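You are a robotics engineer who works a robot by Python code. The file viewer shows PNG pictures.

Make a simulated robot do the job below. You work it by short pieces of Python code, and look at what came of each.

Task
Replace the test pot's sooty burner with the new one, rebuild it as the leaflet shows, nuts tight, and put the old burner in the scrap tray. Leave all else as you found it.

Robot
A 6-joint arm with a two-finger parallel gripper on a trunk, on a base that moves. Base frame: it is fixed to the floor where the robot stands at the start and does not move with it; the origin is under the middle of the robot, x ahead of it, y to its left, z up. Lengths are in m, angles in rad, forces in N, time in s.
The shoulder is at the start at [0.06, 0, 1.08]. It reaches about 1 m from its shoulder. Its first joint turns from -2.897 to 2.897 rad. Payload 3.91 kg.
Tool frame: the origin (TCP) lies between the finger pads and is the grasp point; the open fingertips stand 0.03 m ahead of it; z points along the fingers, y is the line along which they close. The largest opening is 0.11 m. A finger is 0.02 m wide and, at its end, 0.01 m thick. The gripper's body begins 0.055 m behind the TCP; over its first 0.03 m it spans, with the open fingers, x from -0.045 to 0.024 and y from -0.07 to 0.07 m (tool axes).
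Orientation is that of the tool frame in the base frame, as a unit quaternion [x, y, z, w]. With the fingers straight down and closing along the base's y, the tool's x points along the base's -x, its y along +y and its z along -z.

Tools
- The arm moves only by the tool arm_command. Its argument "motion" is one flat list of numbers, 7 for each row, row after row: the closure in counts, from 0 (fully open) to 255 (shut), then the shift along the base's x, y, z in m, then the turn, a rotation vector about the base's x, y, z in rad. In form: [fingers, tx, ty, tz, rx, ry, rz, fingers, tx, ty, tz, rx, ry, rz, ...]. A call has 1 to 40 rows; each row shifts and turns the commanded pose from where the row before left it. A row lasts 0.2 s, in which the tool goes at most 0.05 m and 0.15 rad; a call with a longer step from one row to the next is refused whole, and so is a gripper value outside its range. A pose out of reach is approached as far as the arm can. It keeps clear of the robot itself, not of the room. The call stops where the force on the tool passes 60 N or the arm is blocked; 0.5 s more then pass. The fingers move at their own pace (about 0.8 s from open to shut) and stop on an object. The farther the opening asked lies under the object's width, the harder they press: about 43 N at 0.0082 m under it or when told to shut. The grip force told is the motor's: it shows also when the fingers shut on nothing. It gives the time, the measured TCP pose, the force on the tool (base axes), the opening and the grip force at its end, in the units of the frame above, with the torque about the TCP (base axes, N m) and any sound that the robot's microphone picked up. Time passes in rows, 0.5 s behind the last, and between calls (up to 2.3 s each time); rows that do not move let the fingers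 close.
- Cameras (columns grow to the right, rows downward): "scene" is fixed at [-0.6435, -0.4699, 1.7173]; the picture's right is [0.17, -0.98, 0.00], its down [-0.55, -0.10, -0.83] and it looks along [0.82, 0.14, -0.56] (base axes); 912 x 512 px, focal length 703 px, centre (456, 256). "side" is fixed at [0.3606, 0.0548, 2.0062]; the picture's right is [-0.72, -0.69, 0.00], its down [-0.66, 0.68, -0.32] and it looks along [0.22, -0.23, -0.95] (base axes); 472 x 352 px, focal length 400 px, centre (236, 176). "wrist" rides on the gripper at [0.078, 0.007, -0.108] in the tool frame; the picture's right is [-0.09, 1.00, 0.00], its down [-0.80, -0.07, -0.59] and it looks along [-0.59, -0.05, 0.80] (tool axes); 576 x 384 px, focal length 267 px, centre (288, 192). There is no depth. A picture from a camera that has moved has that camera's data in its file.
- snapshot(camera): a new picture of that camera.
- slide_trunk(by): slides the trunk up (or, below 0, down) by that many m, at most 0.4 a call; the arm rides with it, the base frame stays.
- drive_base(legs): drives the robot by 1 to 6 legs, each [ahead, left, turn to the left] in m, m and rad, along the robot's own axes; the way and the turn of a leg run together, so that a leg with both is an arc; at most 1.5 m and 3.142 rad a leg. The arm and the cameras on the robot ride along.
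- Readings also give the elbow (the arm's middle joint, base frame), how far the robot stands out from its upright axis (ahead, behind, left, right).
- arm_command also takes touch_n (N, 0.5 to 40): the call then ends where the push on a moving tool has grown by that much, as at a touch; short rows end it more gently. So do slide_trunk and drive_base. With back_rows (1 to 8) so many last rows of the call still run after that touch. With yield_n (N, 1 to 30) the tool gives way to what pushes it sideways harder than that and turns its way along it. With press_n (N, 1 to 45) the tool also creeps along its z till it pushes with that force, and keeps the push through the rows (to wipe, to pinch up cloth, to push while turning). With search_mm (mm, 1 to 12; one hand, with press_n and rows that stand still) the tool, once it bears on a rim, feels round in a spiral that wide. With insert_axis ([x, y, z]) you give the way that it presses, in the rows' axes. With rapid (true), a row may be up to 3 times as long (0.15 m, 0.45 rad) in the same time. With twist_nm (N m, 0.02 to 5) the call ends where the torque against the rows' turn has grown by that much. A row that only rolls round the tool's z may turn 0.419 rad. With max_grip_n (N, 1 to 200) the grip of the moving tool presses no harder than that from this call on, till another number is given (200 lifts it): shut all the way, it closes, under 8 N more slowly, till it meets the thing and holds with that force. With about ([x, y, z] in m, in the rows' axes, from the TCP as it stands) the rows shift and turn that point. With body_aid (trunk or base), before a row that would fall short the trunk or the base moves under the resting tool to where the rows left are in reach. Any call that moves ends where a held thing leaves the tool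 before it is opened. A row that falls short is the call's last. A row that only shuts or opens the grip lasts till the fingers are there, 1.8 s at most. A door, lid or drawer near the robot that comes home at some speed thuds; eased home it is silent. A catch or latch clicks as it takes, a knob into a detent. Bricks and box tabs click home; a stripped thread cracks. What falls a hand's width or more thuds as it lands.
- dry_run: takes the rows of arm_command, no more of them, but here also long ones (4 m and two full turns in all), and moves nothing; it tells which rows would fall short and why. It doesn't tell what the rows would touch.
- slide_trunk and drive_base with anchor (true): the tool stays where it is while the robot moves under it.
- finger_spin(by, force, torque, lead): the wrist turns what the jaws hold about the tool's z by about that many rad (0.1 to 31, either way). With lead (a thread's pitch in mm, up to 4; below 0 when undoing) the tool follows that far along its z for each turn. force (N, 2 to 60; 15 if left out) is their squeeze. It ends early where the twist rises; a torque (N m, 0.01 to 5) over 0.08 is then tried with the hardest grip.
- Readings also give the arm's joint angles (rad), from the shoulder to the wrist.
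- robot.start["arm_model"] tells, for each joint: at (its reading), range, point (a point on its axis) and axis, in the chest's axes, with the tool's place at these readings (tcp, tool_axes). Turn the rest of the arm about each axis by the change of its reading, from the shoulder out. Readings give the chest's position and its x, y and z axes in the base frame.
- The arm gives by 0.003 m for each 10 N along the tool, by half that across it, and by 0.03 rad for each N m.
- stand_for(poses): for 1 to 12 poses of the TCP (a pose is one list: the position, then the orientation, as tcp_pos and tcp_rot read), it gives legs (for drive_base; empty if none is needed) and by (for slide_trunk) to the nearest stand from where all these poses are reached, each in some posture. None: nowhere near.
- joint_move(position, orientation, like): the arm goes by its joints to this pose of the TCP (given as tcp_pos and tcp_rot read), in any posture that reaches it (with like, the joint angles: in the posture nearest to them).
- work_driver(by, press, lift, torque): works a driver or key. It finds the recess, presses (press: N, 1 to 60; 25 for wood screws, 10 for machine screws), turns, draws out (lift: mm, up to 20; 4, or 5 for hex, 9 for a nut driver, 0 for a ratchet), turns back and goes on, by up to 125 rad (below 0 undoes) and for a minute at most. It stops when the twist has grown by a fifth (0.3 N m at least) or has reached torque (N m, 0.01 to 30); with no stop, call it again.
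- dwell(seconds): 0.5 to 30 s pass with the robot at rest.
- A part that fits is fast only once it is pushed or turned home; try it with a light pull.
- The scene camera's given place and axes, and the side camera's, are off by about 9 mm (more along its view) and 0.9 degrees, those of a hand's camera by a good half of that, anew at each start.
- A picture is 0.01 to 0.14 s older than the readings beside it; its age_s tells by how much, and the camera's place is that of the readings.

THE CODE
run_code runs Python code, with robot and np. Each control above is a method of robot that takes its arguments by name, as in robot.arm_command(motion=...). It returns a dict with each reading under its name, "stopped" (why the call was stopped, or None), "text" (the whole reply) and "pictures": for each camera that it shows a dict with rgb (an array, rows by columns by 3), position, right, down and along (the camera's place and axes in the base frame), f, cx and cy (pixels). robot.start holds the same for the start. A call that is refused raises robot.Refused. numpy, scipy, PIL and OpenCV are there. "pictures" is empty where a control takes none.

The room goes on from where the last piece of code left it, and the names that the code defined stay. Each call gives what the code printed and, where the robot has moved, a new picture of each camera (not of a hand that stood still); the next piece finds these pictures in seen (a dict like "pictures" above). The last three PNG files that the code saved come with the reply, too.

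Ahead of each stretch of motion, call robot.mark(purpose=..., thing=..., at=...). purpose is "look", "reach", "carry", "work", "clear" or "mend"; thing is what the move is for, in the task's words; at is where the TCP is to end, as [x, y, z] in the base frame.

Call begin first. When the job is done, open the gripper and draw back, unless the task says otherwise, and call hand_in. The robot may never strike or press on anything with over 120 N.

Request:
begin()

```text
The code runs in /workdir/runs/start0.
time: 0.0
tcp_pos: [0.4867, 0.1369, 1.1111]
tcp_rot: [0.0, 1.0, 0.0, -0.001]
ft_force: [-0.5, -0.1, 0.7]
wrist_torque: [0.03, 0.0, -0.03]
grip_width: 0.11
gripper_force: 0.0
joint angles: [-0.456, 0.41, 0.0, 1.531, 0.0, 1.201, 0.456]
elbow: [0.1722, 0.0535, 1.4927]
trunk travel left (down, up): [-0.495, 0.045]
robot x, y, heading: [-0.0002, -0.0036, -0.001]
stands out: [0.535, 0.28, 0.28, 0.28]
chest position: [0.0015, -0.0004, 1.0798]
chest axes: [[1.0, 0.0, -0.0007], [0.0, 1.0, -0.0005], [0.0007, 0.0005, 1.0]]
at 0 s; pictures: scene, wrist, side
```

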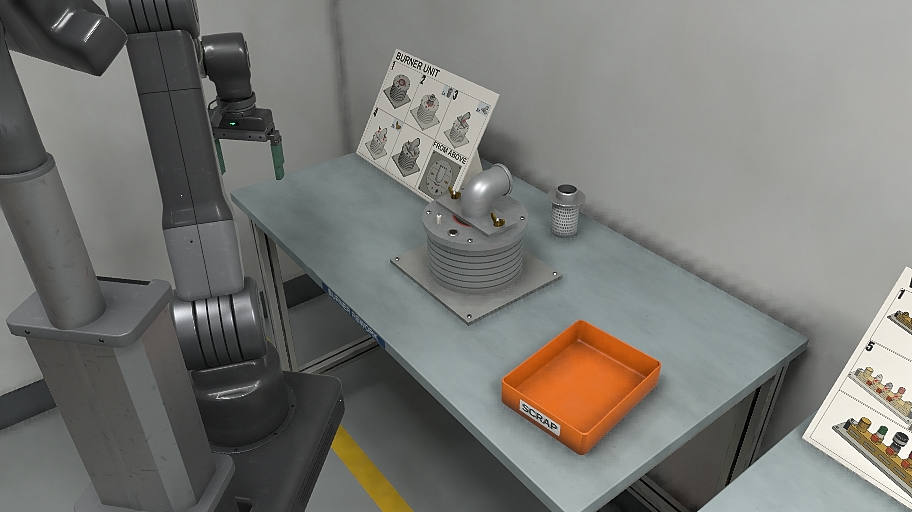

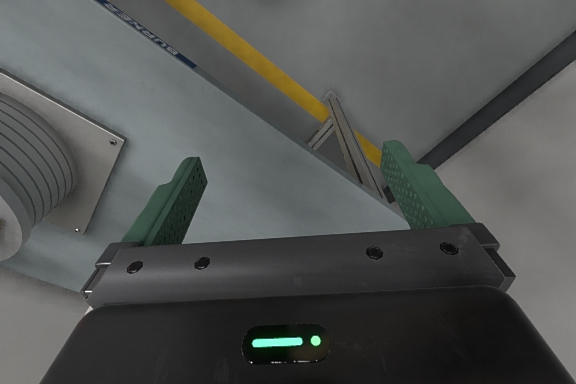

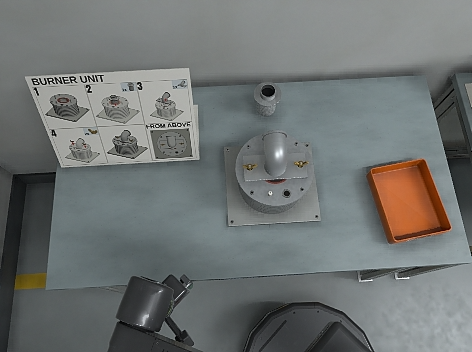

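```python
from PIL import Image
import cv2
print(robot.start.keys())
P=robot.start['pictures']
for k,v in P.items():
    print(k,{a:(b if a!='rgb' else b.shape) for a,b in v.items()})
print(robot.start['arm_model'])
def crop(p,box,s,name):
    im=Image.fromarray(p['rgb'] if isinstance(p,dict) else p).crop(box)
    im=im.resize((int(im.width*s),int(im.height*s)),Image.LANCZOS); im.save(name)
crop(P['scene'],(345,40,515,210),6,'a.png')
crop(P['side'],(15,60,205,175),6,'b.png')
crop(P['scene'],(380,150,600,330),5,'c.png')
```

```text
dict_keys(['stopped', 'text', 'time', 'tcp_pos', 'tcp_rot', 'ft_force', 'wrist_torque', 'grip_width', 'gripper_force', 'joint angles', 'elbow', 'trunk travel left (down, up)', 'robot x, y, heading', 'stands out', 'chest position', 'chest axes', 'pictures', 'arm_model'])
scene {'position': array([-0.6435, -0.4699,  1.7173]), 'right': array([ 0.1724, -0.985 ,  0.    ]), 'down': array([-0.5509, -0.0964, -0.829 ]), 'along': array([ 0.8166,  0.1429, -0.5593]), 'f': 703.4, 'cx': 456.0, 'cy': 256.0, 'age_s': 0.02, 'rgb': (512, 912, 3)}
wrist {'position': array([0.4087, 0.1442, 1.22  ]), 'right': array([ 8.840e-02,  9.961e-01, -2.000e-04]), 'down': array([ 0.8016, -0.071 ,  0.5936]), 'along': array([ 0.5912, -0.0526, -0.8048]), 'f': 267.3, 'cx': 288.0, 'cy': 192.0, 'age_s': 0.027, 'rgb': (384, 576, 3)}
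side {'position': array([0.3606, 0.0548, 2.0062]), 'right': array([-0.7217, -0.6922,  0.    ]), 'down': array([-0.6551,  0.6831, -0.3228]), 'along': array([ 0.2235, -0.233 , -0.9465]), 'f': 400.2, 'cx': 236.0, 'cy': 176.0, 'age_s': 0.046, 'rgb': (352, 472, 3)}
{'at': [-0.45623, 0.4105, 0.0, 1.5303, 0.0, 1.20096, 0.45605], 'range': [[-2.86234, 2.86234], [-1.46608, 2.05949], [0.0, 0.0], [0.03491, 2.6529], [-2.86234, 2.86234], [-2.00713, 2.00713], [-3.00197, 3.00197]], 'point': [[0.0593, -0.0005, -0.1798], [0.0592, -0.0006, 0.0002], [0.1053, 0.0221, 0.1185], [0.1718, 0.0546, 0.4145], [0.252, 0.094, 0.3263], [0.4857, 0.1362, 0.238], [0.4857, 0.1362, 0.168]], 'axis': [[0.0007, 0.0005, -1.0], [-0.4405, 0.8977, 0.0001], [0.0, 0.0, 0.0], [-0.4405, 0.8977, 0.0001], [0.8372, 0.4109, -0.3608], [-0.4405, 0.8977, 0.0], [0.0006, 0.0004, -1.0]], 'slides': [False, False, False, False, False, False, False], 'tcp': [0.4858, 0.1362, 0.033], 'tool_axes': [[-1.0, -0.0001, -0.0006], [-0.0001, 1.0, 0.0004], [0.0006, 0.0004, -1.0]]}
at 0 s; pictures: a.png, b.png, c.png
```

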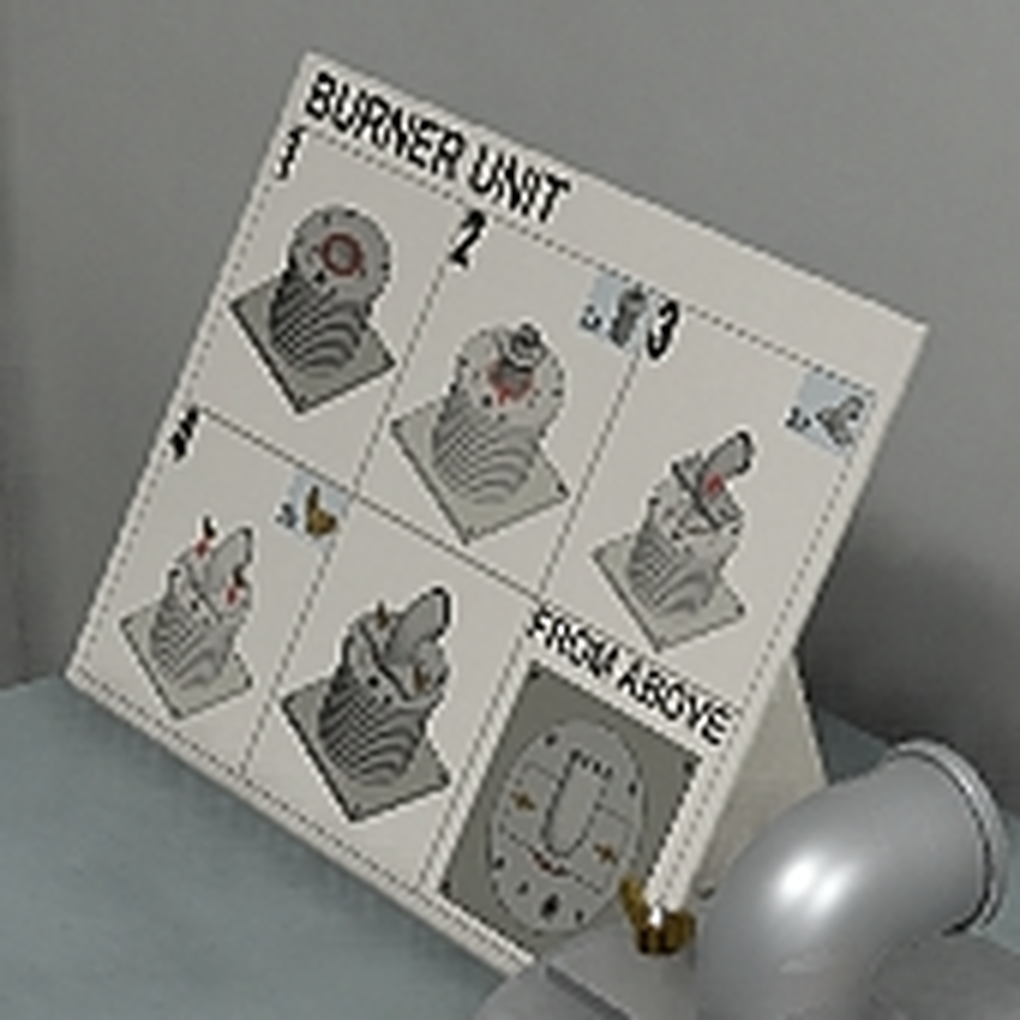

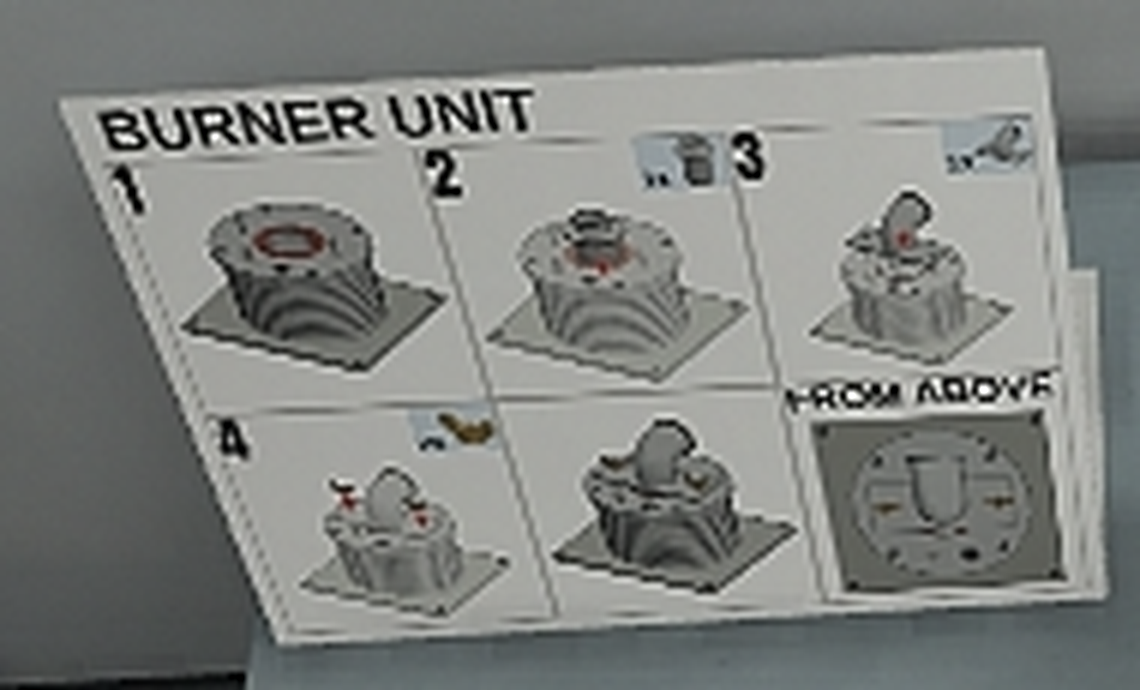

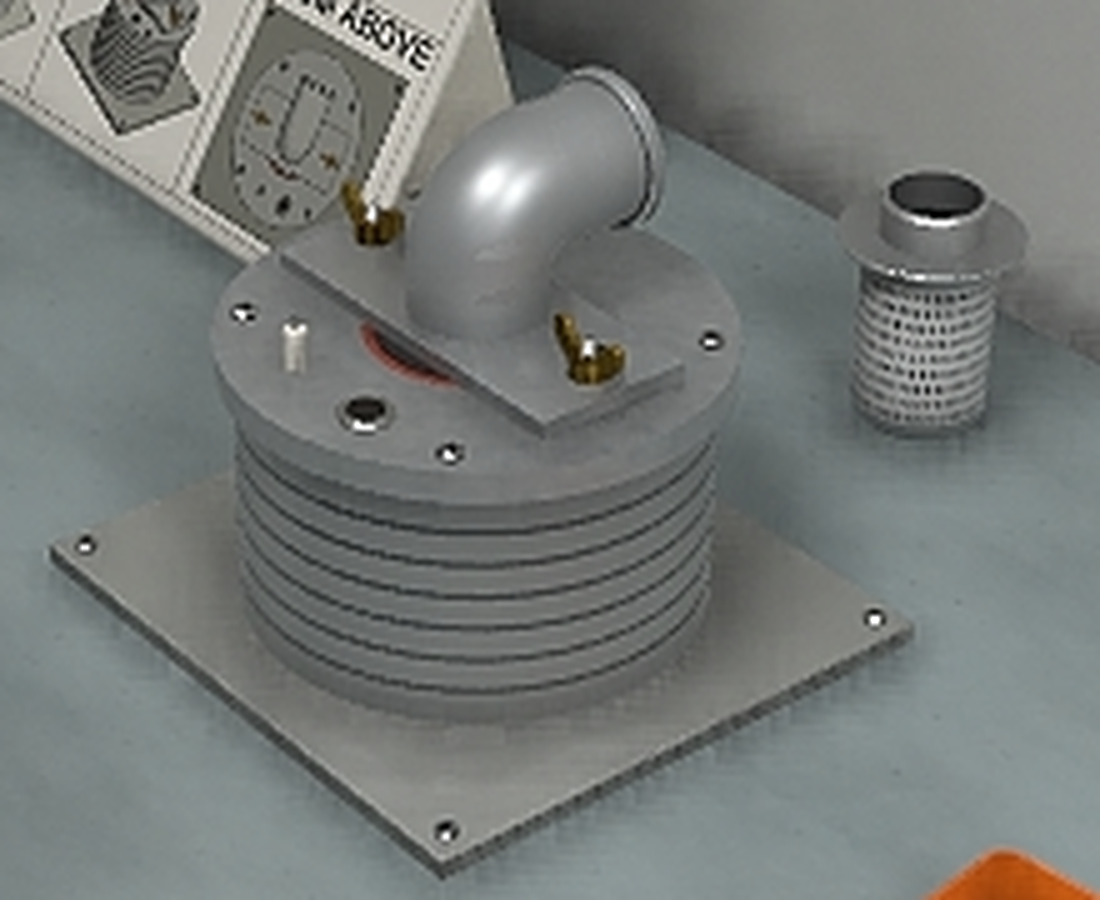

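```python
def avg(cam,n=8):
    ps=[robot.snapshot(camera=cam)['pictures'][cam] for i in range(n)]
    p=dict(ps[-1]); p['rgb']=np.mean([q['rgb'].astype(float) for q in ps],0).round().astype(np.uint8)
    return p
S0=avg('scene'); D0=avg('side')
def cropg(p,box,s,name,step=10):
    from PIL import ImageDraw
    im=Image.fromarray(p['rgb']).crop(box)
    im=im.resize((int(im.width*s),int(im.height*s)),Image.BICUBIC)
    d=ImageDraw.Draw(im)
    for x in range((box[0]//step+1)*step,box[2],step):
        X=(x-box[0])*s; d.line([X,0,X,8],fill=(255,255,0)); d.text((X+2,8),str(x),fill=(255,255,0))
    for y in range((box[1]//step+1)*step,box[3],step):
        Y=(y-box[1])*s; d.line([0,Y,8,Y],fill=(255,255,0)); d.text((10,Y-4),str(y),fill=(255,255,0))
    im.save(name)
cropg(D0,(215,75,335,235),7,'a.png')
cropg(S0,(380,150,600,330),5,'b.png')
cropg(D0,(15,60,205,175),6,'c.png')
print(robot.snapshot(camera='side')['text'])
```

```text
taken
at 0 s; pictures: a.png, b.png, c.png
```

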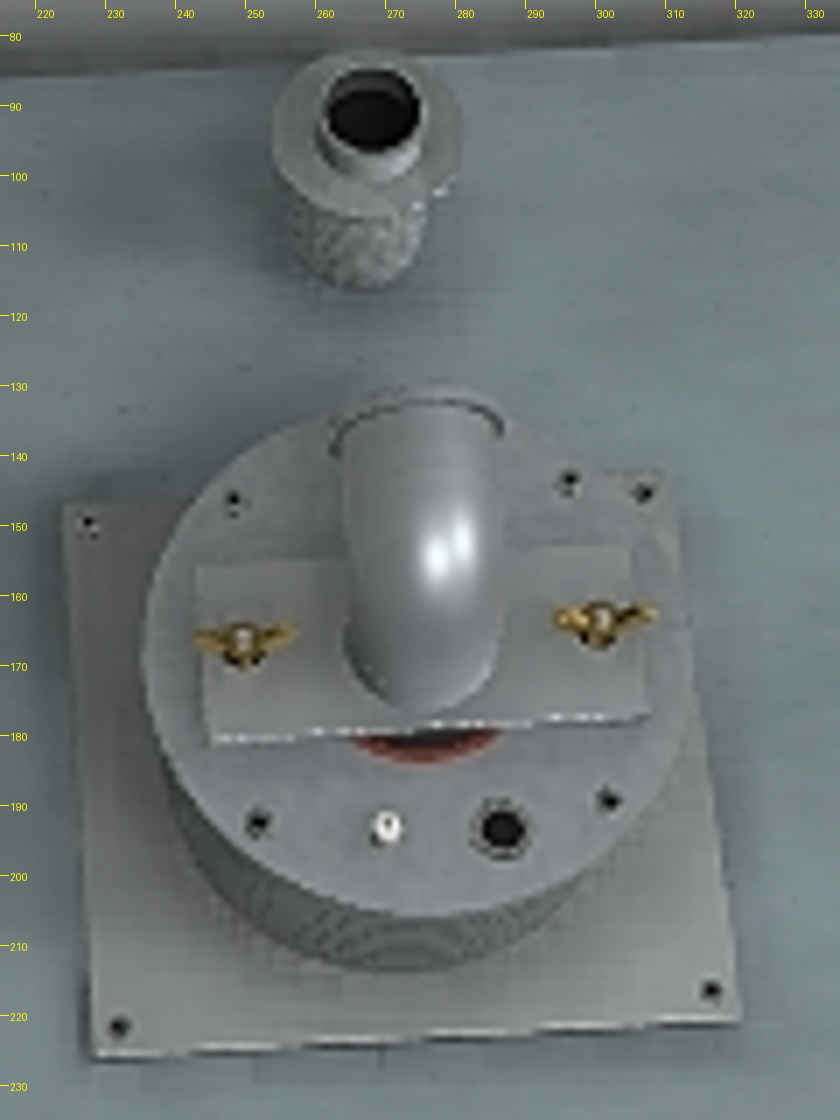

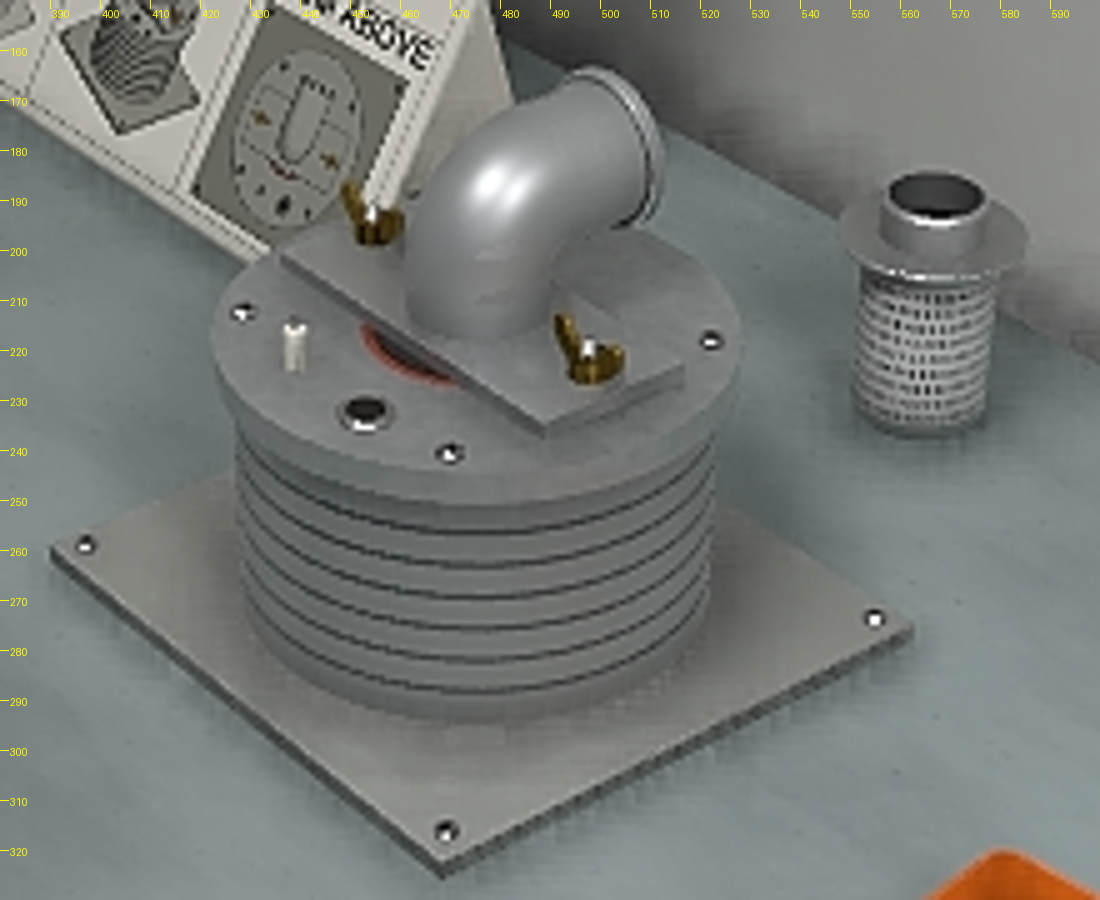

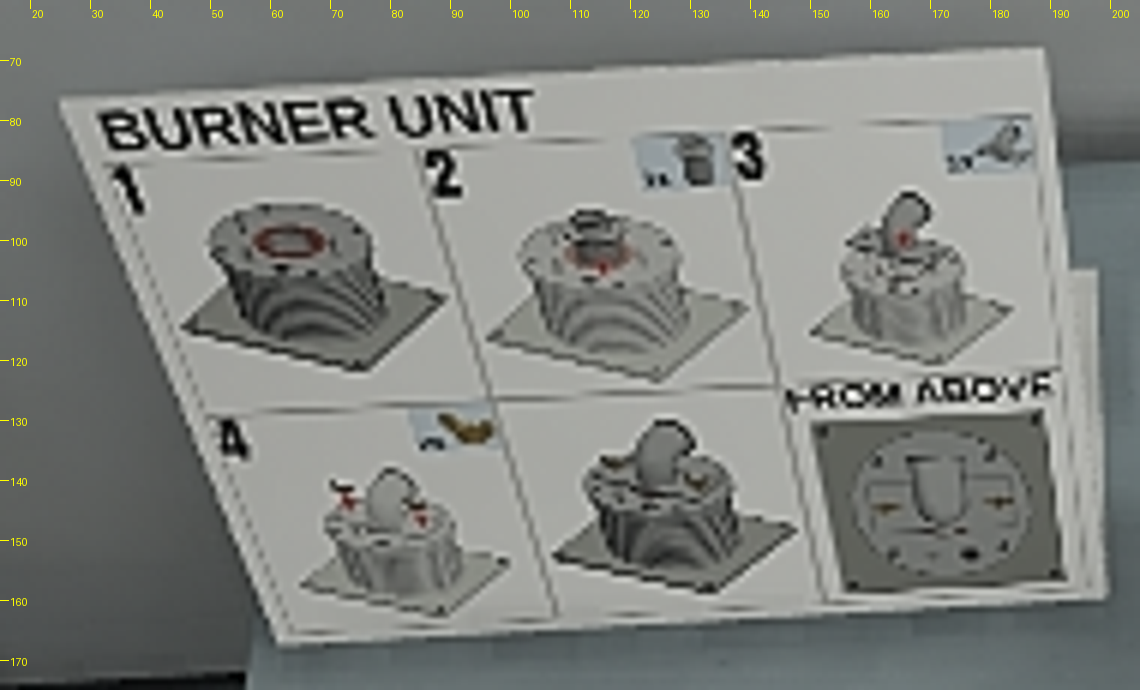

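```python
from scipy.spatial.transform import Rotation as Rot
np.set_printoptions(precision=4,suppress=True,linewidth=160)
def ray(p,u,v):
    d=np.array(p['along'])+np.array(p['right'])*(u-p['cx'])/p['f']+np.array(p['down'])*(v-p['cy'])/p['f']
    return np.array(p['position']),d/np.linalg.norm(d)
def tri(*obs):
    A=np.zeros((3,3));b=np.zeros(3);rs=[]
    for p,u,v in obs:
        o,d=ray(p,u,v);M=np.eye(3)-np.outer(d,d);A+=M;b+=M@o;rs.append((o,M))
    x=np.linalg.solve(A,b)
    return x,[round(float(np.linalg.norm(M@(x-o))),4) for o,M in rs]
def onz(p,u,v,z):
    o,d=ray(p,u,v);return o+d*(z-o[2])/d[2]
def proj(p,x):
    d=np.array(x)-p['position'];z=d@p['along']
    return np.stack([p['cx']+p['f']*(d@p['right'])/z,p['cy']+p['f']*(d@p['down'])/z],-1)
sd=lambda X,Y:(215+X/7,75+Y/7)
sc=lambda X,Y:(380+X/5,150+Y/5)
F={'studL':(sc(372,212),sd(244,637)),'studR':(sc(589,345),sd(602,619)),
'bFL':(sc(86,545),sd(119,1027)),'bFR':(sc(447,831),sd(711,990)),'bBR':(sc(875,618),sd(644,492)),
'lFL':(sc(243,312),sd(259,822)),'lFR':(sc(450,453),sd(610,800)),'lBR':(sc(711,341),sd(570,481)),
'glass':(sc(366,409),sd(503,829)),'ign':(sc(295,326),sd(388,825)),
'pFL':(sc(279,248),sd(211,742)),'pFR':(sc(545,423),sd(648,715)),'pBR':(sc(683,364),sd(627,545)),
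'newtop':(sc(936,194),sd(373,110)),
'baseFL':(sc(50,548),sd(93,1057)),'baseFR':(sc(442,864),sd(741,1018)),'baseBR':(sc(913,626),sd(664,471)),
'tabFL':((231,193),(47,289)),'tabBR':((809,340),(427,75)),
'trayFL':((501,379),(367,168)),'trayFR':((583,436),(391,243)),}
for k,(a,b) in F.items():
    print(k,*tri((S0,*a),(D0,*b)))
```

```text
studL [ 0.5899 -0.2418  1.0225] [0.0096, 0.0096]
studR [ 0.4977 -0.3411  1.0235] [0.0106, 0.0106]
bFL [ 0.5442 -0.1252  0.8765] [0.0107, 0.0107]
bFR [ 0.3786 -0.306   0.8772] [0.0113, 0.0113]
bBR [ 0.5434 -0.4573  0.8775] [0.0117, 0.0117]
lFL [ 0.5404 -0.1981  1.0002] [0.0095, 0.0095]
lFR [ 0.4509 -0.296   1.0002] [0.0096, 0.0096]
lBR [ 0.5473 -0.3846  1.0005] [0.0101, 0.0101]
glass [ 0.4725 -0.2595  1.0024] [0.0102, 0.0102]
ign [ 0.5023 -0.2264  1.0184] [0.0101, 0.0101]
pFL [ 0.5727 -0.2061  1.0119] [0.0099, 0.0099]
pFR [ 0.4619 -0.3293  1.0096] [0.0107, 0.0107]
pBR [ 0.5124 -0.3762  1.0097] [0.0106, 0.0106]
newtop [ 0.7226 -0.4661  0.9784] [0.0113, 0.0113]
baseFL [ 0.5438 -0.1094  0.8734] [0.0108, 0.0108]
baseFR [ 0.3622 -0.3065  0.8745] [0.0115, 0.0115]
baseBR [ 0.5441 -0.4727  0.8746] [0.012, 0.012]
tabFL [0.7832 0.3623 0.8618] [0.0097, 0.0097]
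tabBR [ 0.4212 -0.9241  0.8717] [0.0109, 0.0109]
trayFL [ 0.3259 -0.4509  0.8485] [0.0773, 0.0773]
trayFR [ 0.1724 -0.4818  0.7887] [0.0638, 0.0638]
at 0 s; pictures: none, as the robot has not moved
```

```python
t=np.array([0.675,0.738,0]);t/=np.linalg.norm(t);n=np.array([t[1],-t[0],0]);ez=np.array([0,0,1.])
A0=np.arctan2(n[1],n[0]);print(A0)
R0=Rot.from_quat([0,1,0,0])
def Q(yaw): return (Rot.from_rotvec([0,0,yaw])*R0).as_quat()
for k,uv in dict(FL=(501,379),FR=(583,436),BR=(662,362),BL=(581,320)).items(): print(k,onz(S0,*uv,0.91))
for k,uv in dict(FL=(391,243),FR=(452,231),BR=(424,158),BL=(367,168)).items(): print(k,onz(D0,*uv,0.91))
poses=[[0.7226,-0.4661,0.99,*Q(A0)],[0.7226,-0.4661,1.12,*Q(A0)],[0.544,-0.291,1.04,*Q(A0)],[0.544,-0.291,1.18,*Q(A0)],[0.17,-0.53,1.0,*Q(A0)]]
print(robot.stand_for(poses=poses)['text'])
print(robot.stand_for(poses=poses[2:])['text'])
AM=robot.start['arm_model']
def fk(q):
    R=np.eye(3);p=np.zeros(3);pts=[]
    for i in range(7):
        a=np.array(AM['axis'][i]);c=np.array(AM['point'][i]);pts.append(R@c+p)
        Ri=Rot.from_rotvec(a*(q[i]-AM['at'][i])).as_matrix()
        p=p+R@(c-Ri@c);R=R@Ri
    return R@np.array(AM['tcp'])+p,R@np.array(AM['tool_axes']).T,pts
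for q4 in [0.035,0.2,0.4,0.6,0.8]:
    q=np.array(AM['at']);q[3]=q4;pts=fk(q)[2];print(q4,np.linalg.norm(pts[5]-pts[1]))
W0=avg('wrist')
cropg(W0,(0,0,576,384),2,'a.png',50)
cropg(S0,(190,80,310,200),8,'b.png')
cropg(D0,(90,260,230,352),7,'c.png')
```

```text
-0.7408416852612384
FL [ 0.1948 -0.3977  0.91  ]
FR [ 0.0961 -0.5323  0.91  ]
BR [ 0.2816 -0.6588  0.91  ]
BL [ 0.3703 -0.5219  0.91  ]
FL [ 0.1791 -0.3689  0.91  ]
FR [ 0.0773 -0.5124  0.91  ]
BR [ 0.2594 -0.6379  0.91  ]
BL [ 0.361 -0.497  0.91 ]
legs: [[0.375, -0.075, 0.0]]
by: -0.2
legs: []
by: 0.0
0.035 0.7907999255459116
0.2 0.7788165619112226
0.4 0.7573119144978798
0.6 0.7283744809436682
0.8 0.6923100281984749
at 0 s; pictures: scene, wrist, side, a.png, b.png, c.png
```

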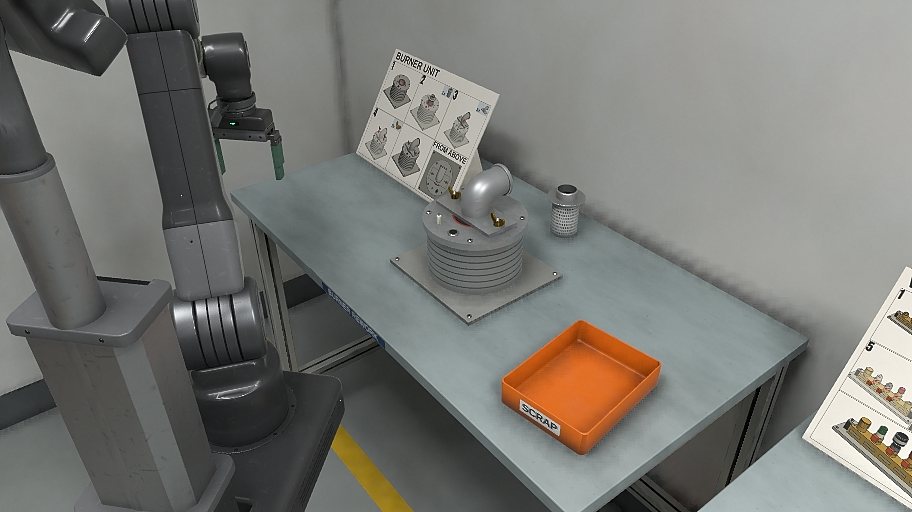

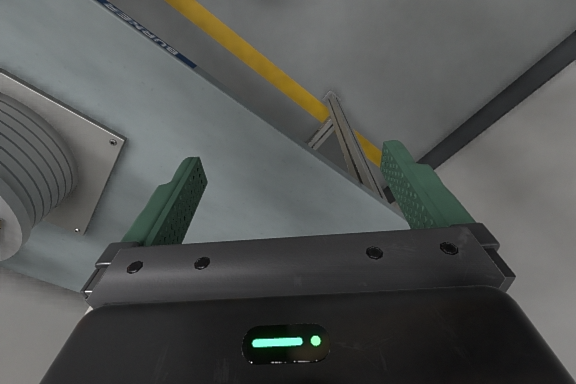

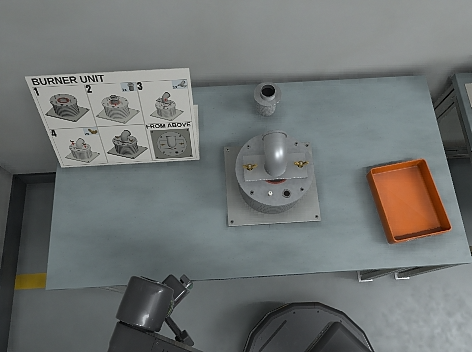

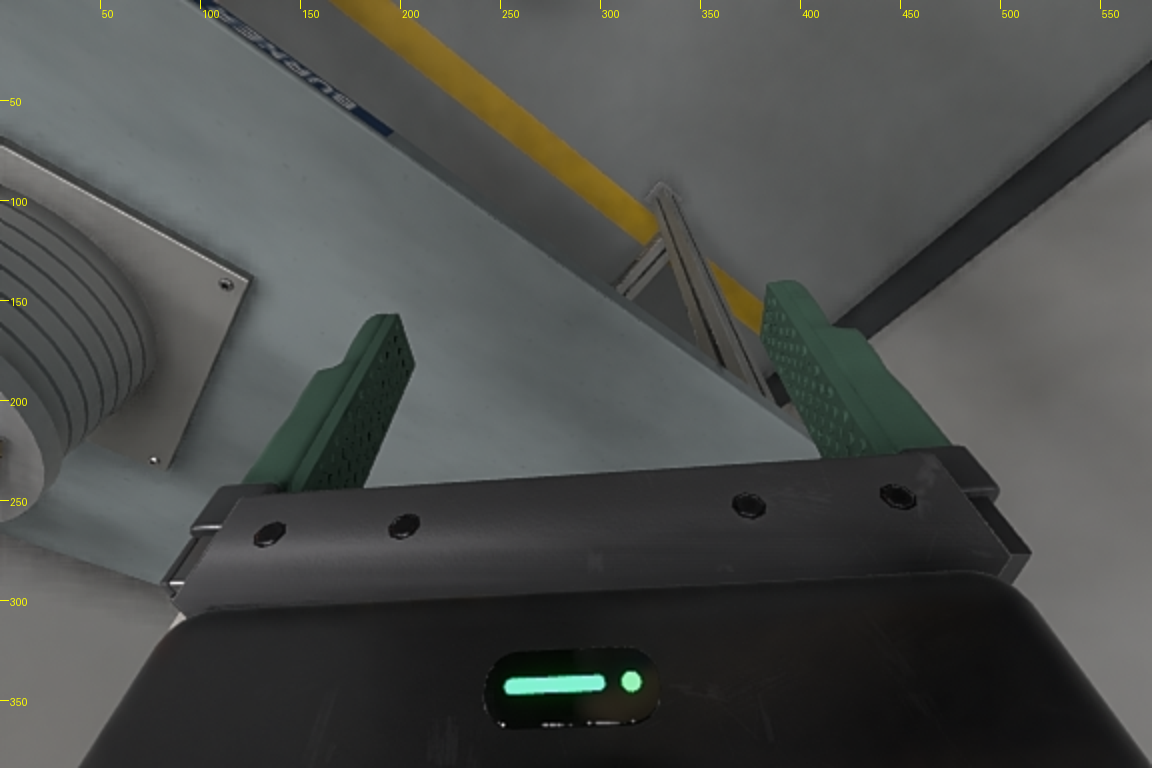

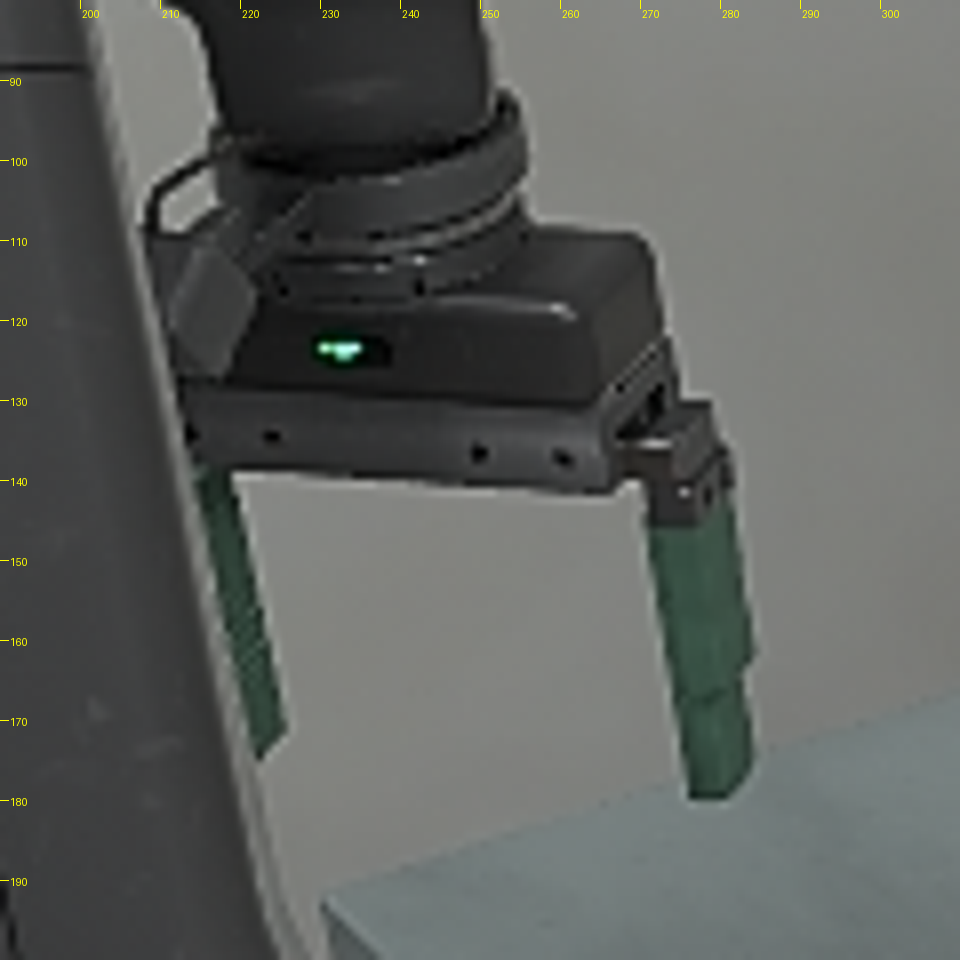

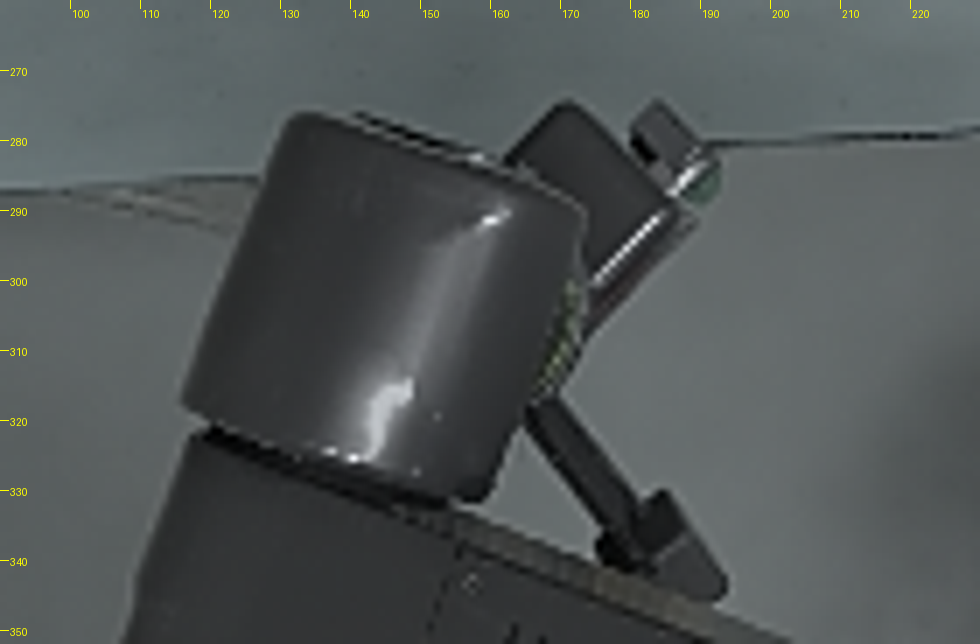

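```python
cropg(S0,(130,220,450,512),3.4,'a.png',20)
cropg(D0,(220,250,472,352),4.5,'b.png',20)
for z in [0.2,0.3,0.4,0.5,0.6,0.7,0.8]:
    a=onz(S0,343,398,z);b=onz(D0,305,302,z);c=onz(S0,289,395,z)
    print(z,a,a@n,b,b@n,c)
```

```text
0.2 [0.7716 0.1183 0.2   ] 0.48951846609637306 [ 0.1759 -0.1818  0.2   ] 0.25246469155444595 [0.7556 0.2807 0.2   ]
0.3 [0.6783 0.0795 0.3   ] 0.44686258018271274 [ 0.1861 -0.1687  0.3   ] 0.2511712188659378 [0.6634 0.2312 0.3   ]
0.4 [0.585  0.0407 0.4   ] 0.4042066942690523 [ 0.1963 -0.1556  0.4   ] 0.24987774617742958 [0.5712 0.1817 0.4   ]
0.5 [0.4918 0.002  0.5   ] 0.3615508083553919 [ 0.2066 -0.1425  0.5   ] 0.2485842734889214 [0.479  0.1323 0.5   ]
0.6 [ 0.3985 -0.0368  0.6   ] 0.3188949224417317 [ 0.2168 -0.1294  0.6   ] 0.2472908008004132 [0.3868 0.0828 0.6   ]
0.7 [ 0.3052 -0.0756  0.7   ] 0.2762390365280712 [ 0.227  -0.1163  0.7   ] 0.245997328111905 [0.2946 0.0333 0.7   ]
0.8 [ 0.212  -0.1143  0.8   ] 0.23358315061441087 [ 0.2373 -0.1032  0.8   ] 0.24470385542339684 [ 0.2024 -0.0161  0.8   ]
at 0 s; pictures: a.png, b.png
```

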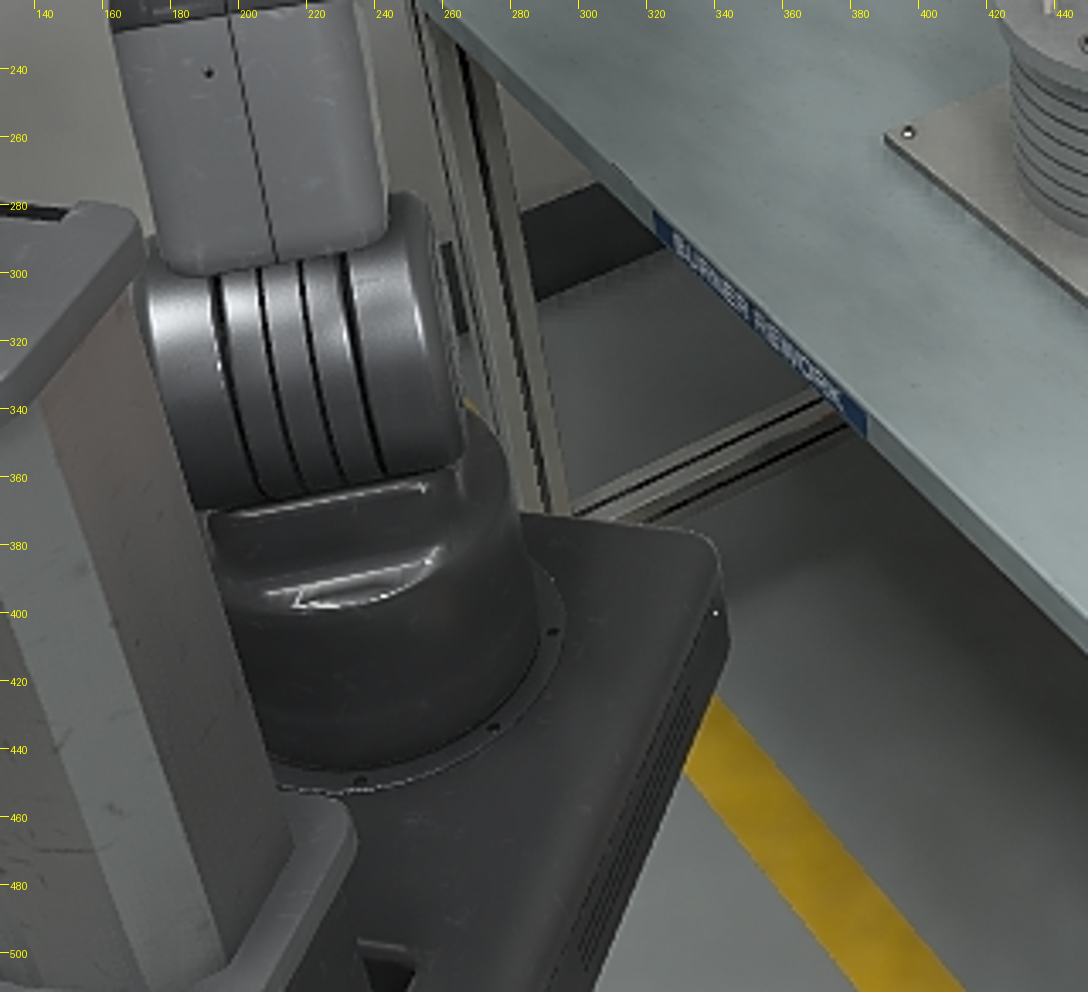

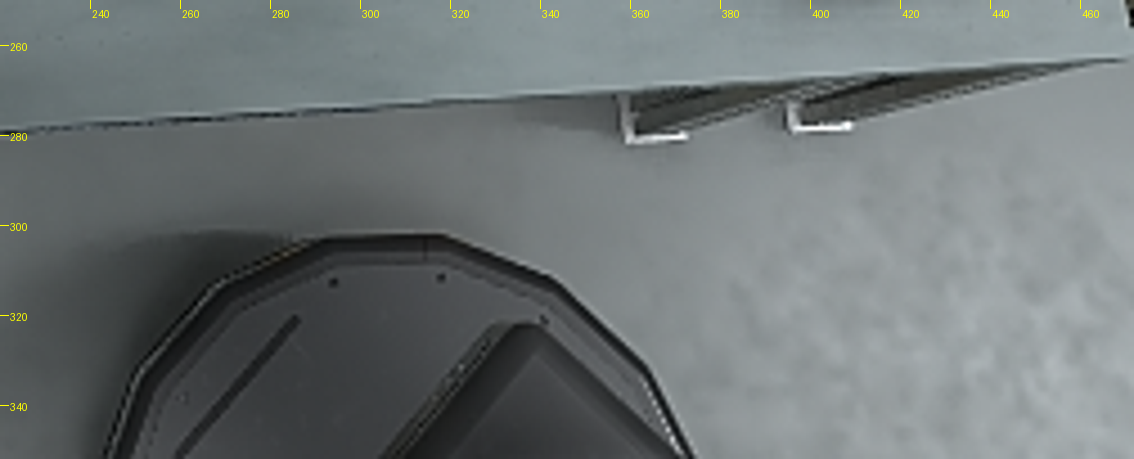

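```python
def show(r):
    print({k:r[k] for k in ['stopped','time','tcp_pos','tcp_rot','ft_force','wrist_torque','grip_width','gripper_force','joint angles'] if k in r})
W0['tcp']=np.array(robot.start['tcp_pos']);W0['rot']=np.array(robot.start['tcp_rot'])
e=0.53*n+0.30*t+1.111*ez
robot.mark(purpose='reach',thing='left wing nut',at=e.tolist())
r=robot.drive_base(legs=[[0.104,0,-0.5]]);print(r['text'])
def wr(r,k=6):
    p=avg('wrist',k);p['tcp']=np.array(r['tcp_pos']);p['rot']=np.array(r['tcp_rot']);return p
W1=wr(r);S1=avg('scene');D1=avg('side')
cropg(W1,(0,0,576,384),2,'a.png',50)
```

```text
time: 2.1
tcp_pos: [0.5934, -0.1422, 1.1118]
tcp_rot: [0.252, 0.968, 0.0, -0.002]
ft_force: [0.3, 0.1, 0.5]
wrist_torque: [0.02, -0.02, 0.0]
grip_width: 0.11
gripper_force: 0.0
joint angles: [-0.456, 0.412, 0.0, 1.529, 0.0, 1.203, 0.456]
elbow: [0.2784, -0.063, 1.4933]
trunk travel left (down, up): [-0.495, 0.045]
robot x, y, heading: [0.0985, -0.0308, -0.509]
stands out: [0.536, 0.28, 0.28, 0.28]
chest position: [0.1008, -0.026, 1.0795]
chest axes: [[0.8738, -0.4863, -0.0008], [0.4863, 0.8738, -0.0005], [0.001, 0.0001, 1.0]]
at 2 s; pictures: scene, wrist, side, a.png
```

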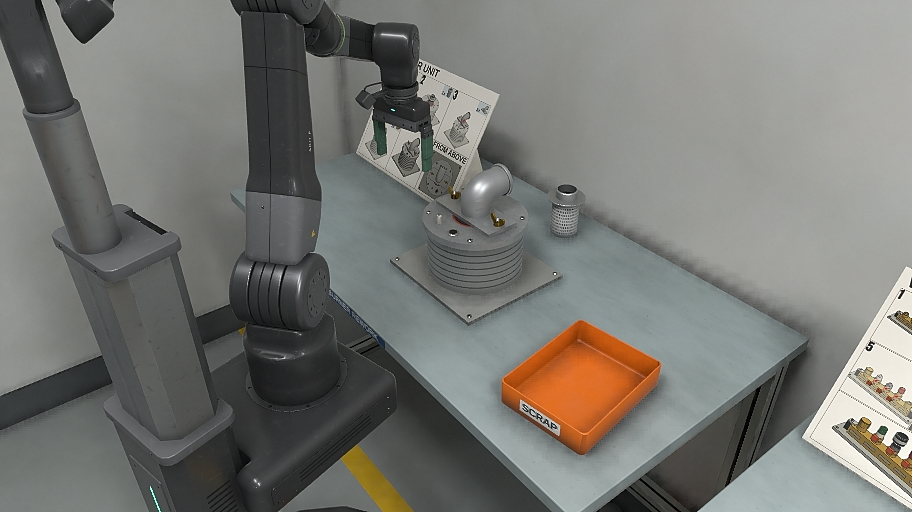

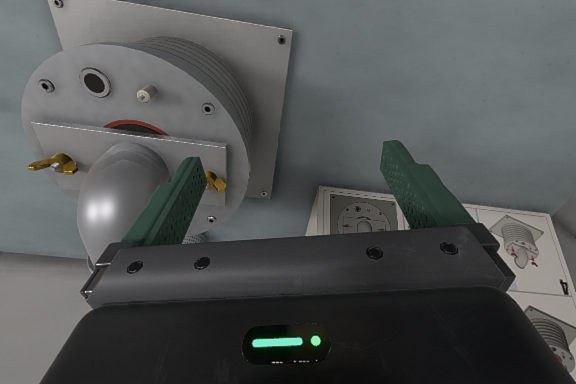

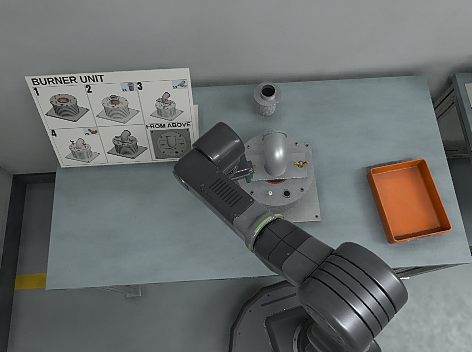

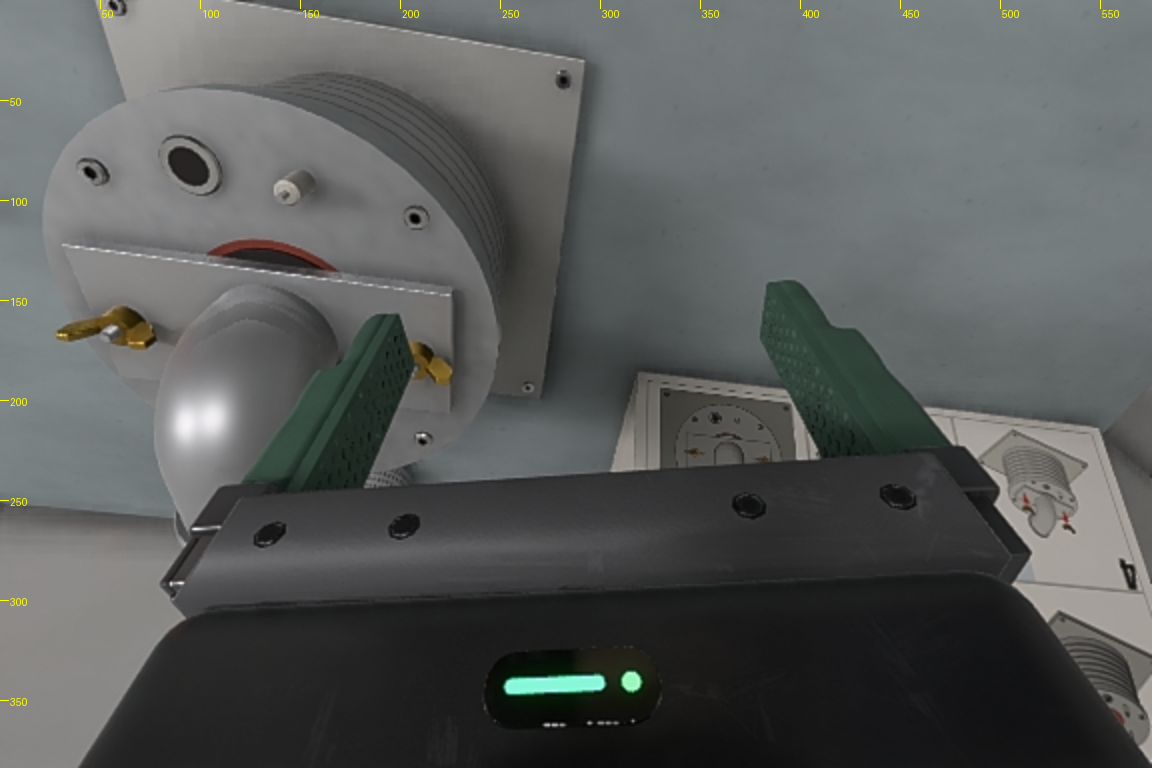

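```python
cropg(W1,(15,55,245,235),5,'a.png',20)
im=Image.new('RGB',(1200,600))
im.paste(Image.fromarray(W0['rgb']).crop((165,145,215,195)).resize((600,600),Image.BICUBIC),(0,0))
im.paste(Image.fromarray(W1['rgb']).crop((370,130,420,180)).resize((600,600),Image.BICUBIC),(600,0));im.save('b.png')
cropg(S1,(350,80,460,190),9,'c.png')
for p in (W0,W1):
    R=Rot.from_quat(p['rot']).as_matrix()
    print(R.T@(p['position']-p['tcp']),R.T@p['right'],R.T@p['down'],R.T@p['along'],p['rot'])
R=Rot.from_quat(W1['rot']).as_matrix()
for x in (.01,-.01):
    for y in (-.055,.055): print(x,y,proj(W1,W1['tcp']+R@[x,y,.03]),proj(S1,W1['tcp']+R@[x,y,.03]))
```

```text
[ 0.0782  0.0073 -0.1087] [-0.0884  0.9961  0.    ] [-0.8004 -0.071  -0.5952] [-0.5928 -0.0526  0.8036] [ 0.     1.     0.    -0.001]
[ 0.078   0.0059 -0.1073] [-0.085   0.9964 -0.0005] [-0.7996 -0.0686 -0.5965] [-0.5945 -0.0502  0.8026] [ 0.252  0.968  0.    -0.002]
0.01 -0.055 [192.3426 151.3932] [418.5939 173.0194]
0.01 0.055 [386.5206 136.27  ] [378.2469 157.3675]
-0.01 -0.055 [201.9572 180.128 ] [425.3261 169.4301]
-0.01 0.055 [382.0408 167.1191] [385.0711 154.0607]
at 2 s; pictures: a.png, b.png, c.png
```

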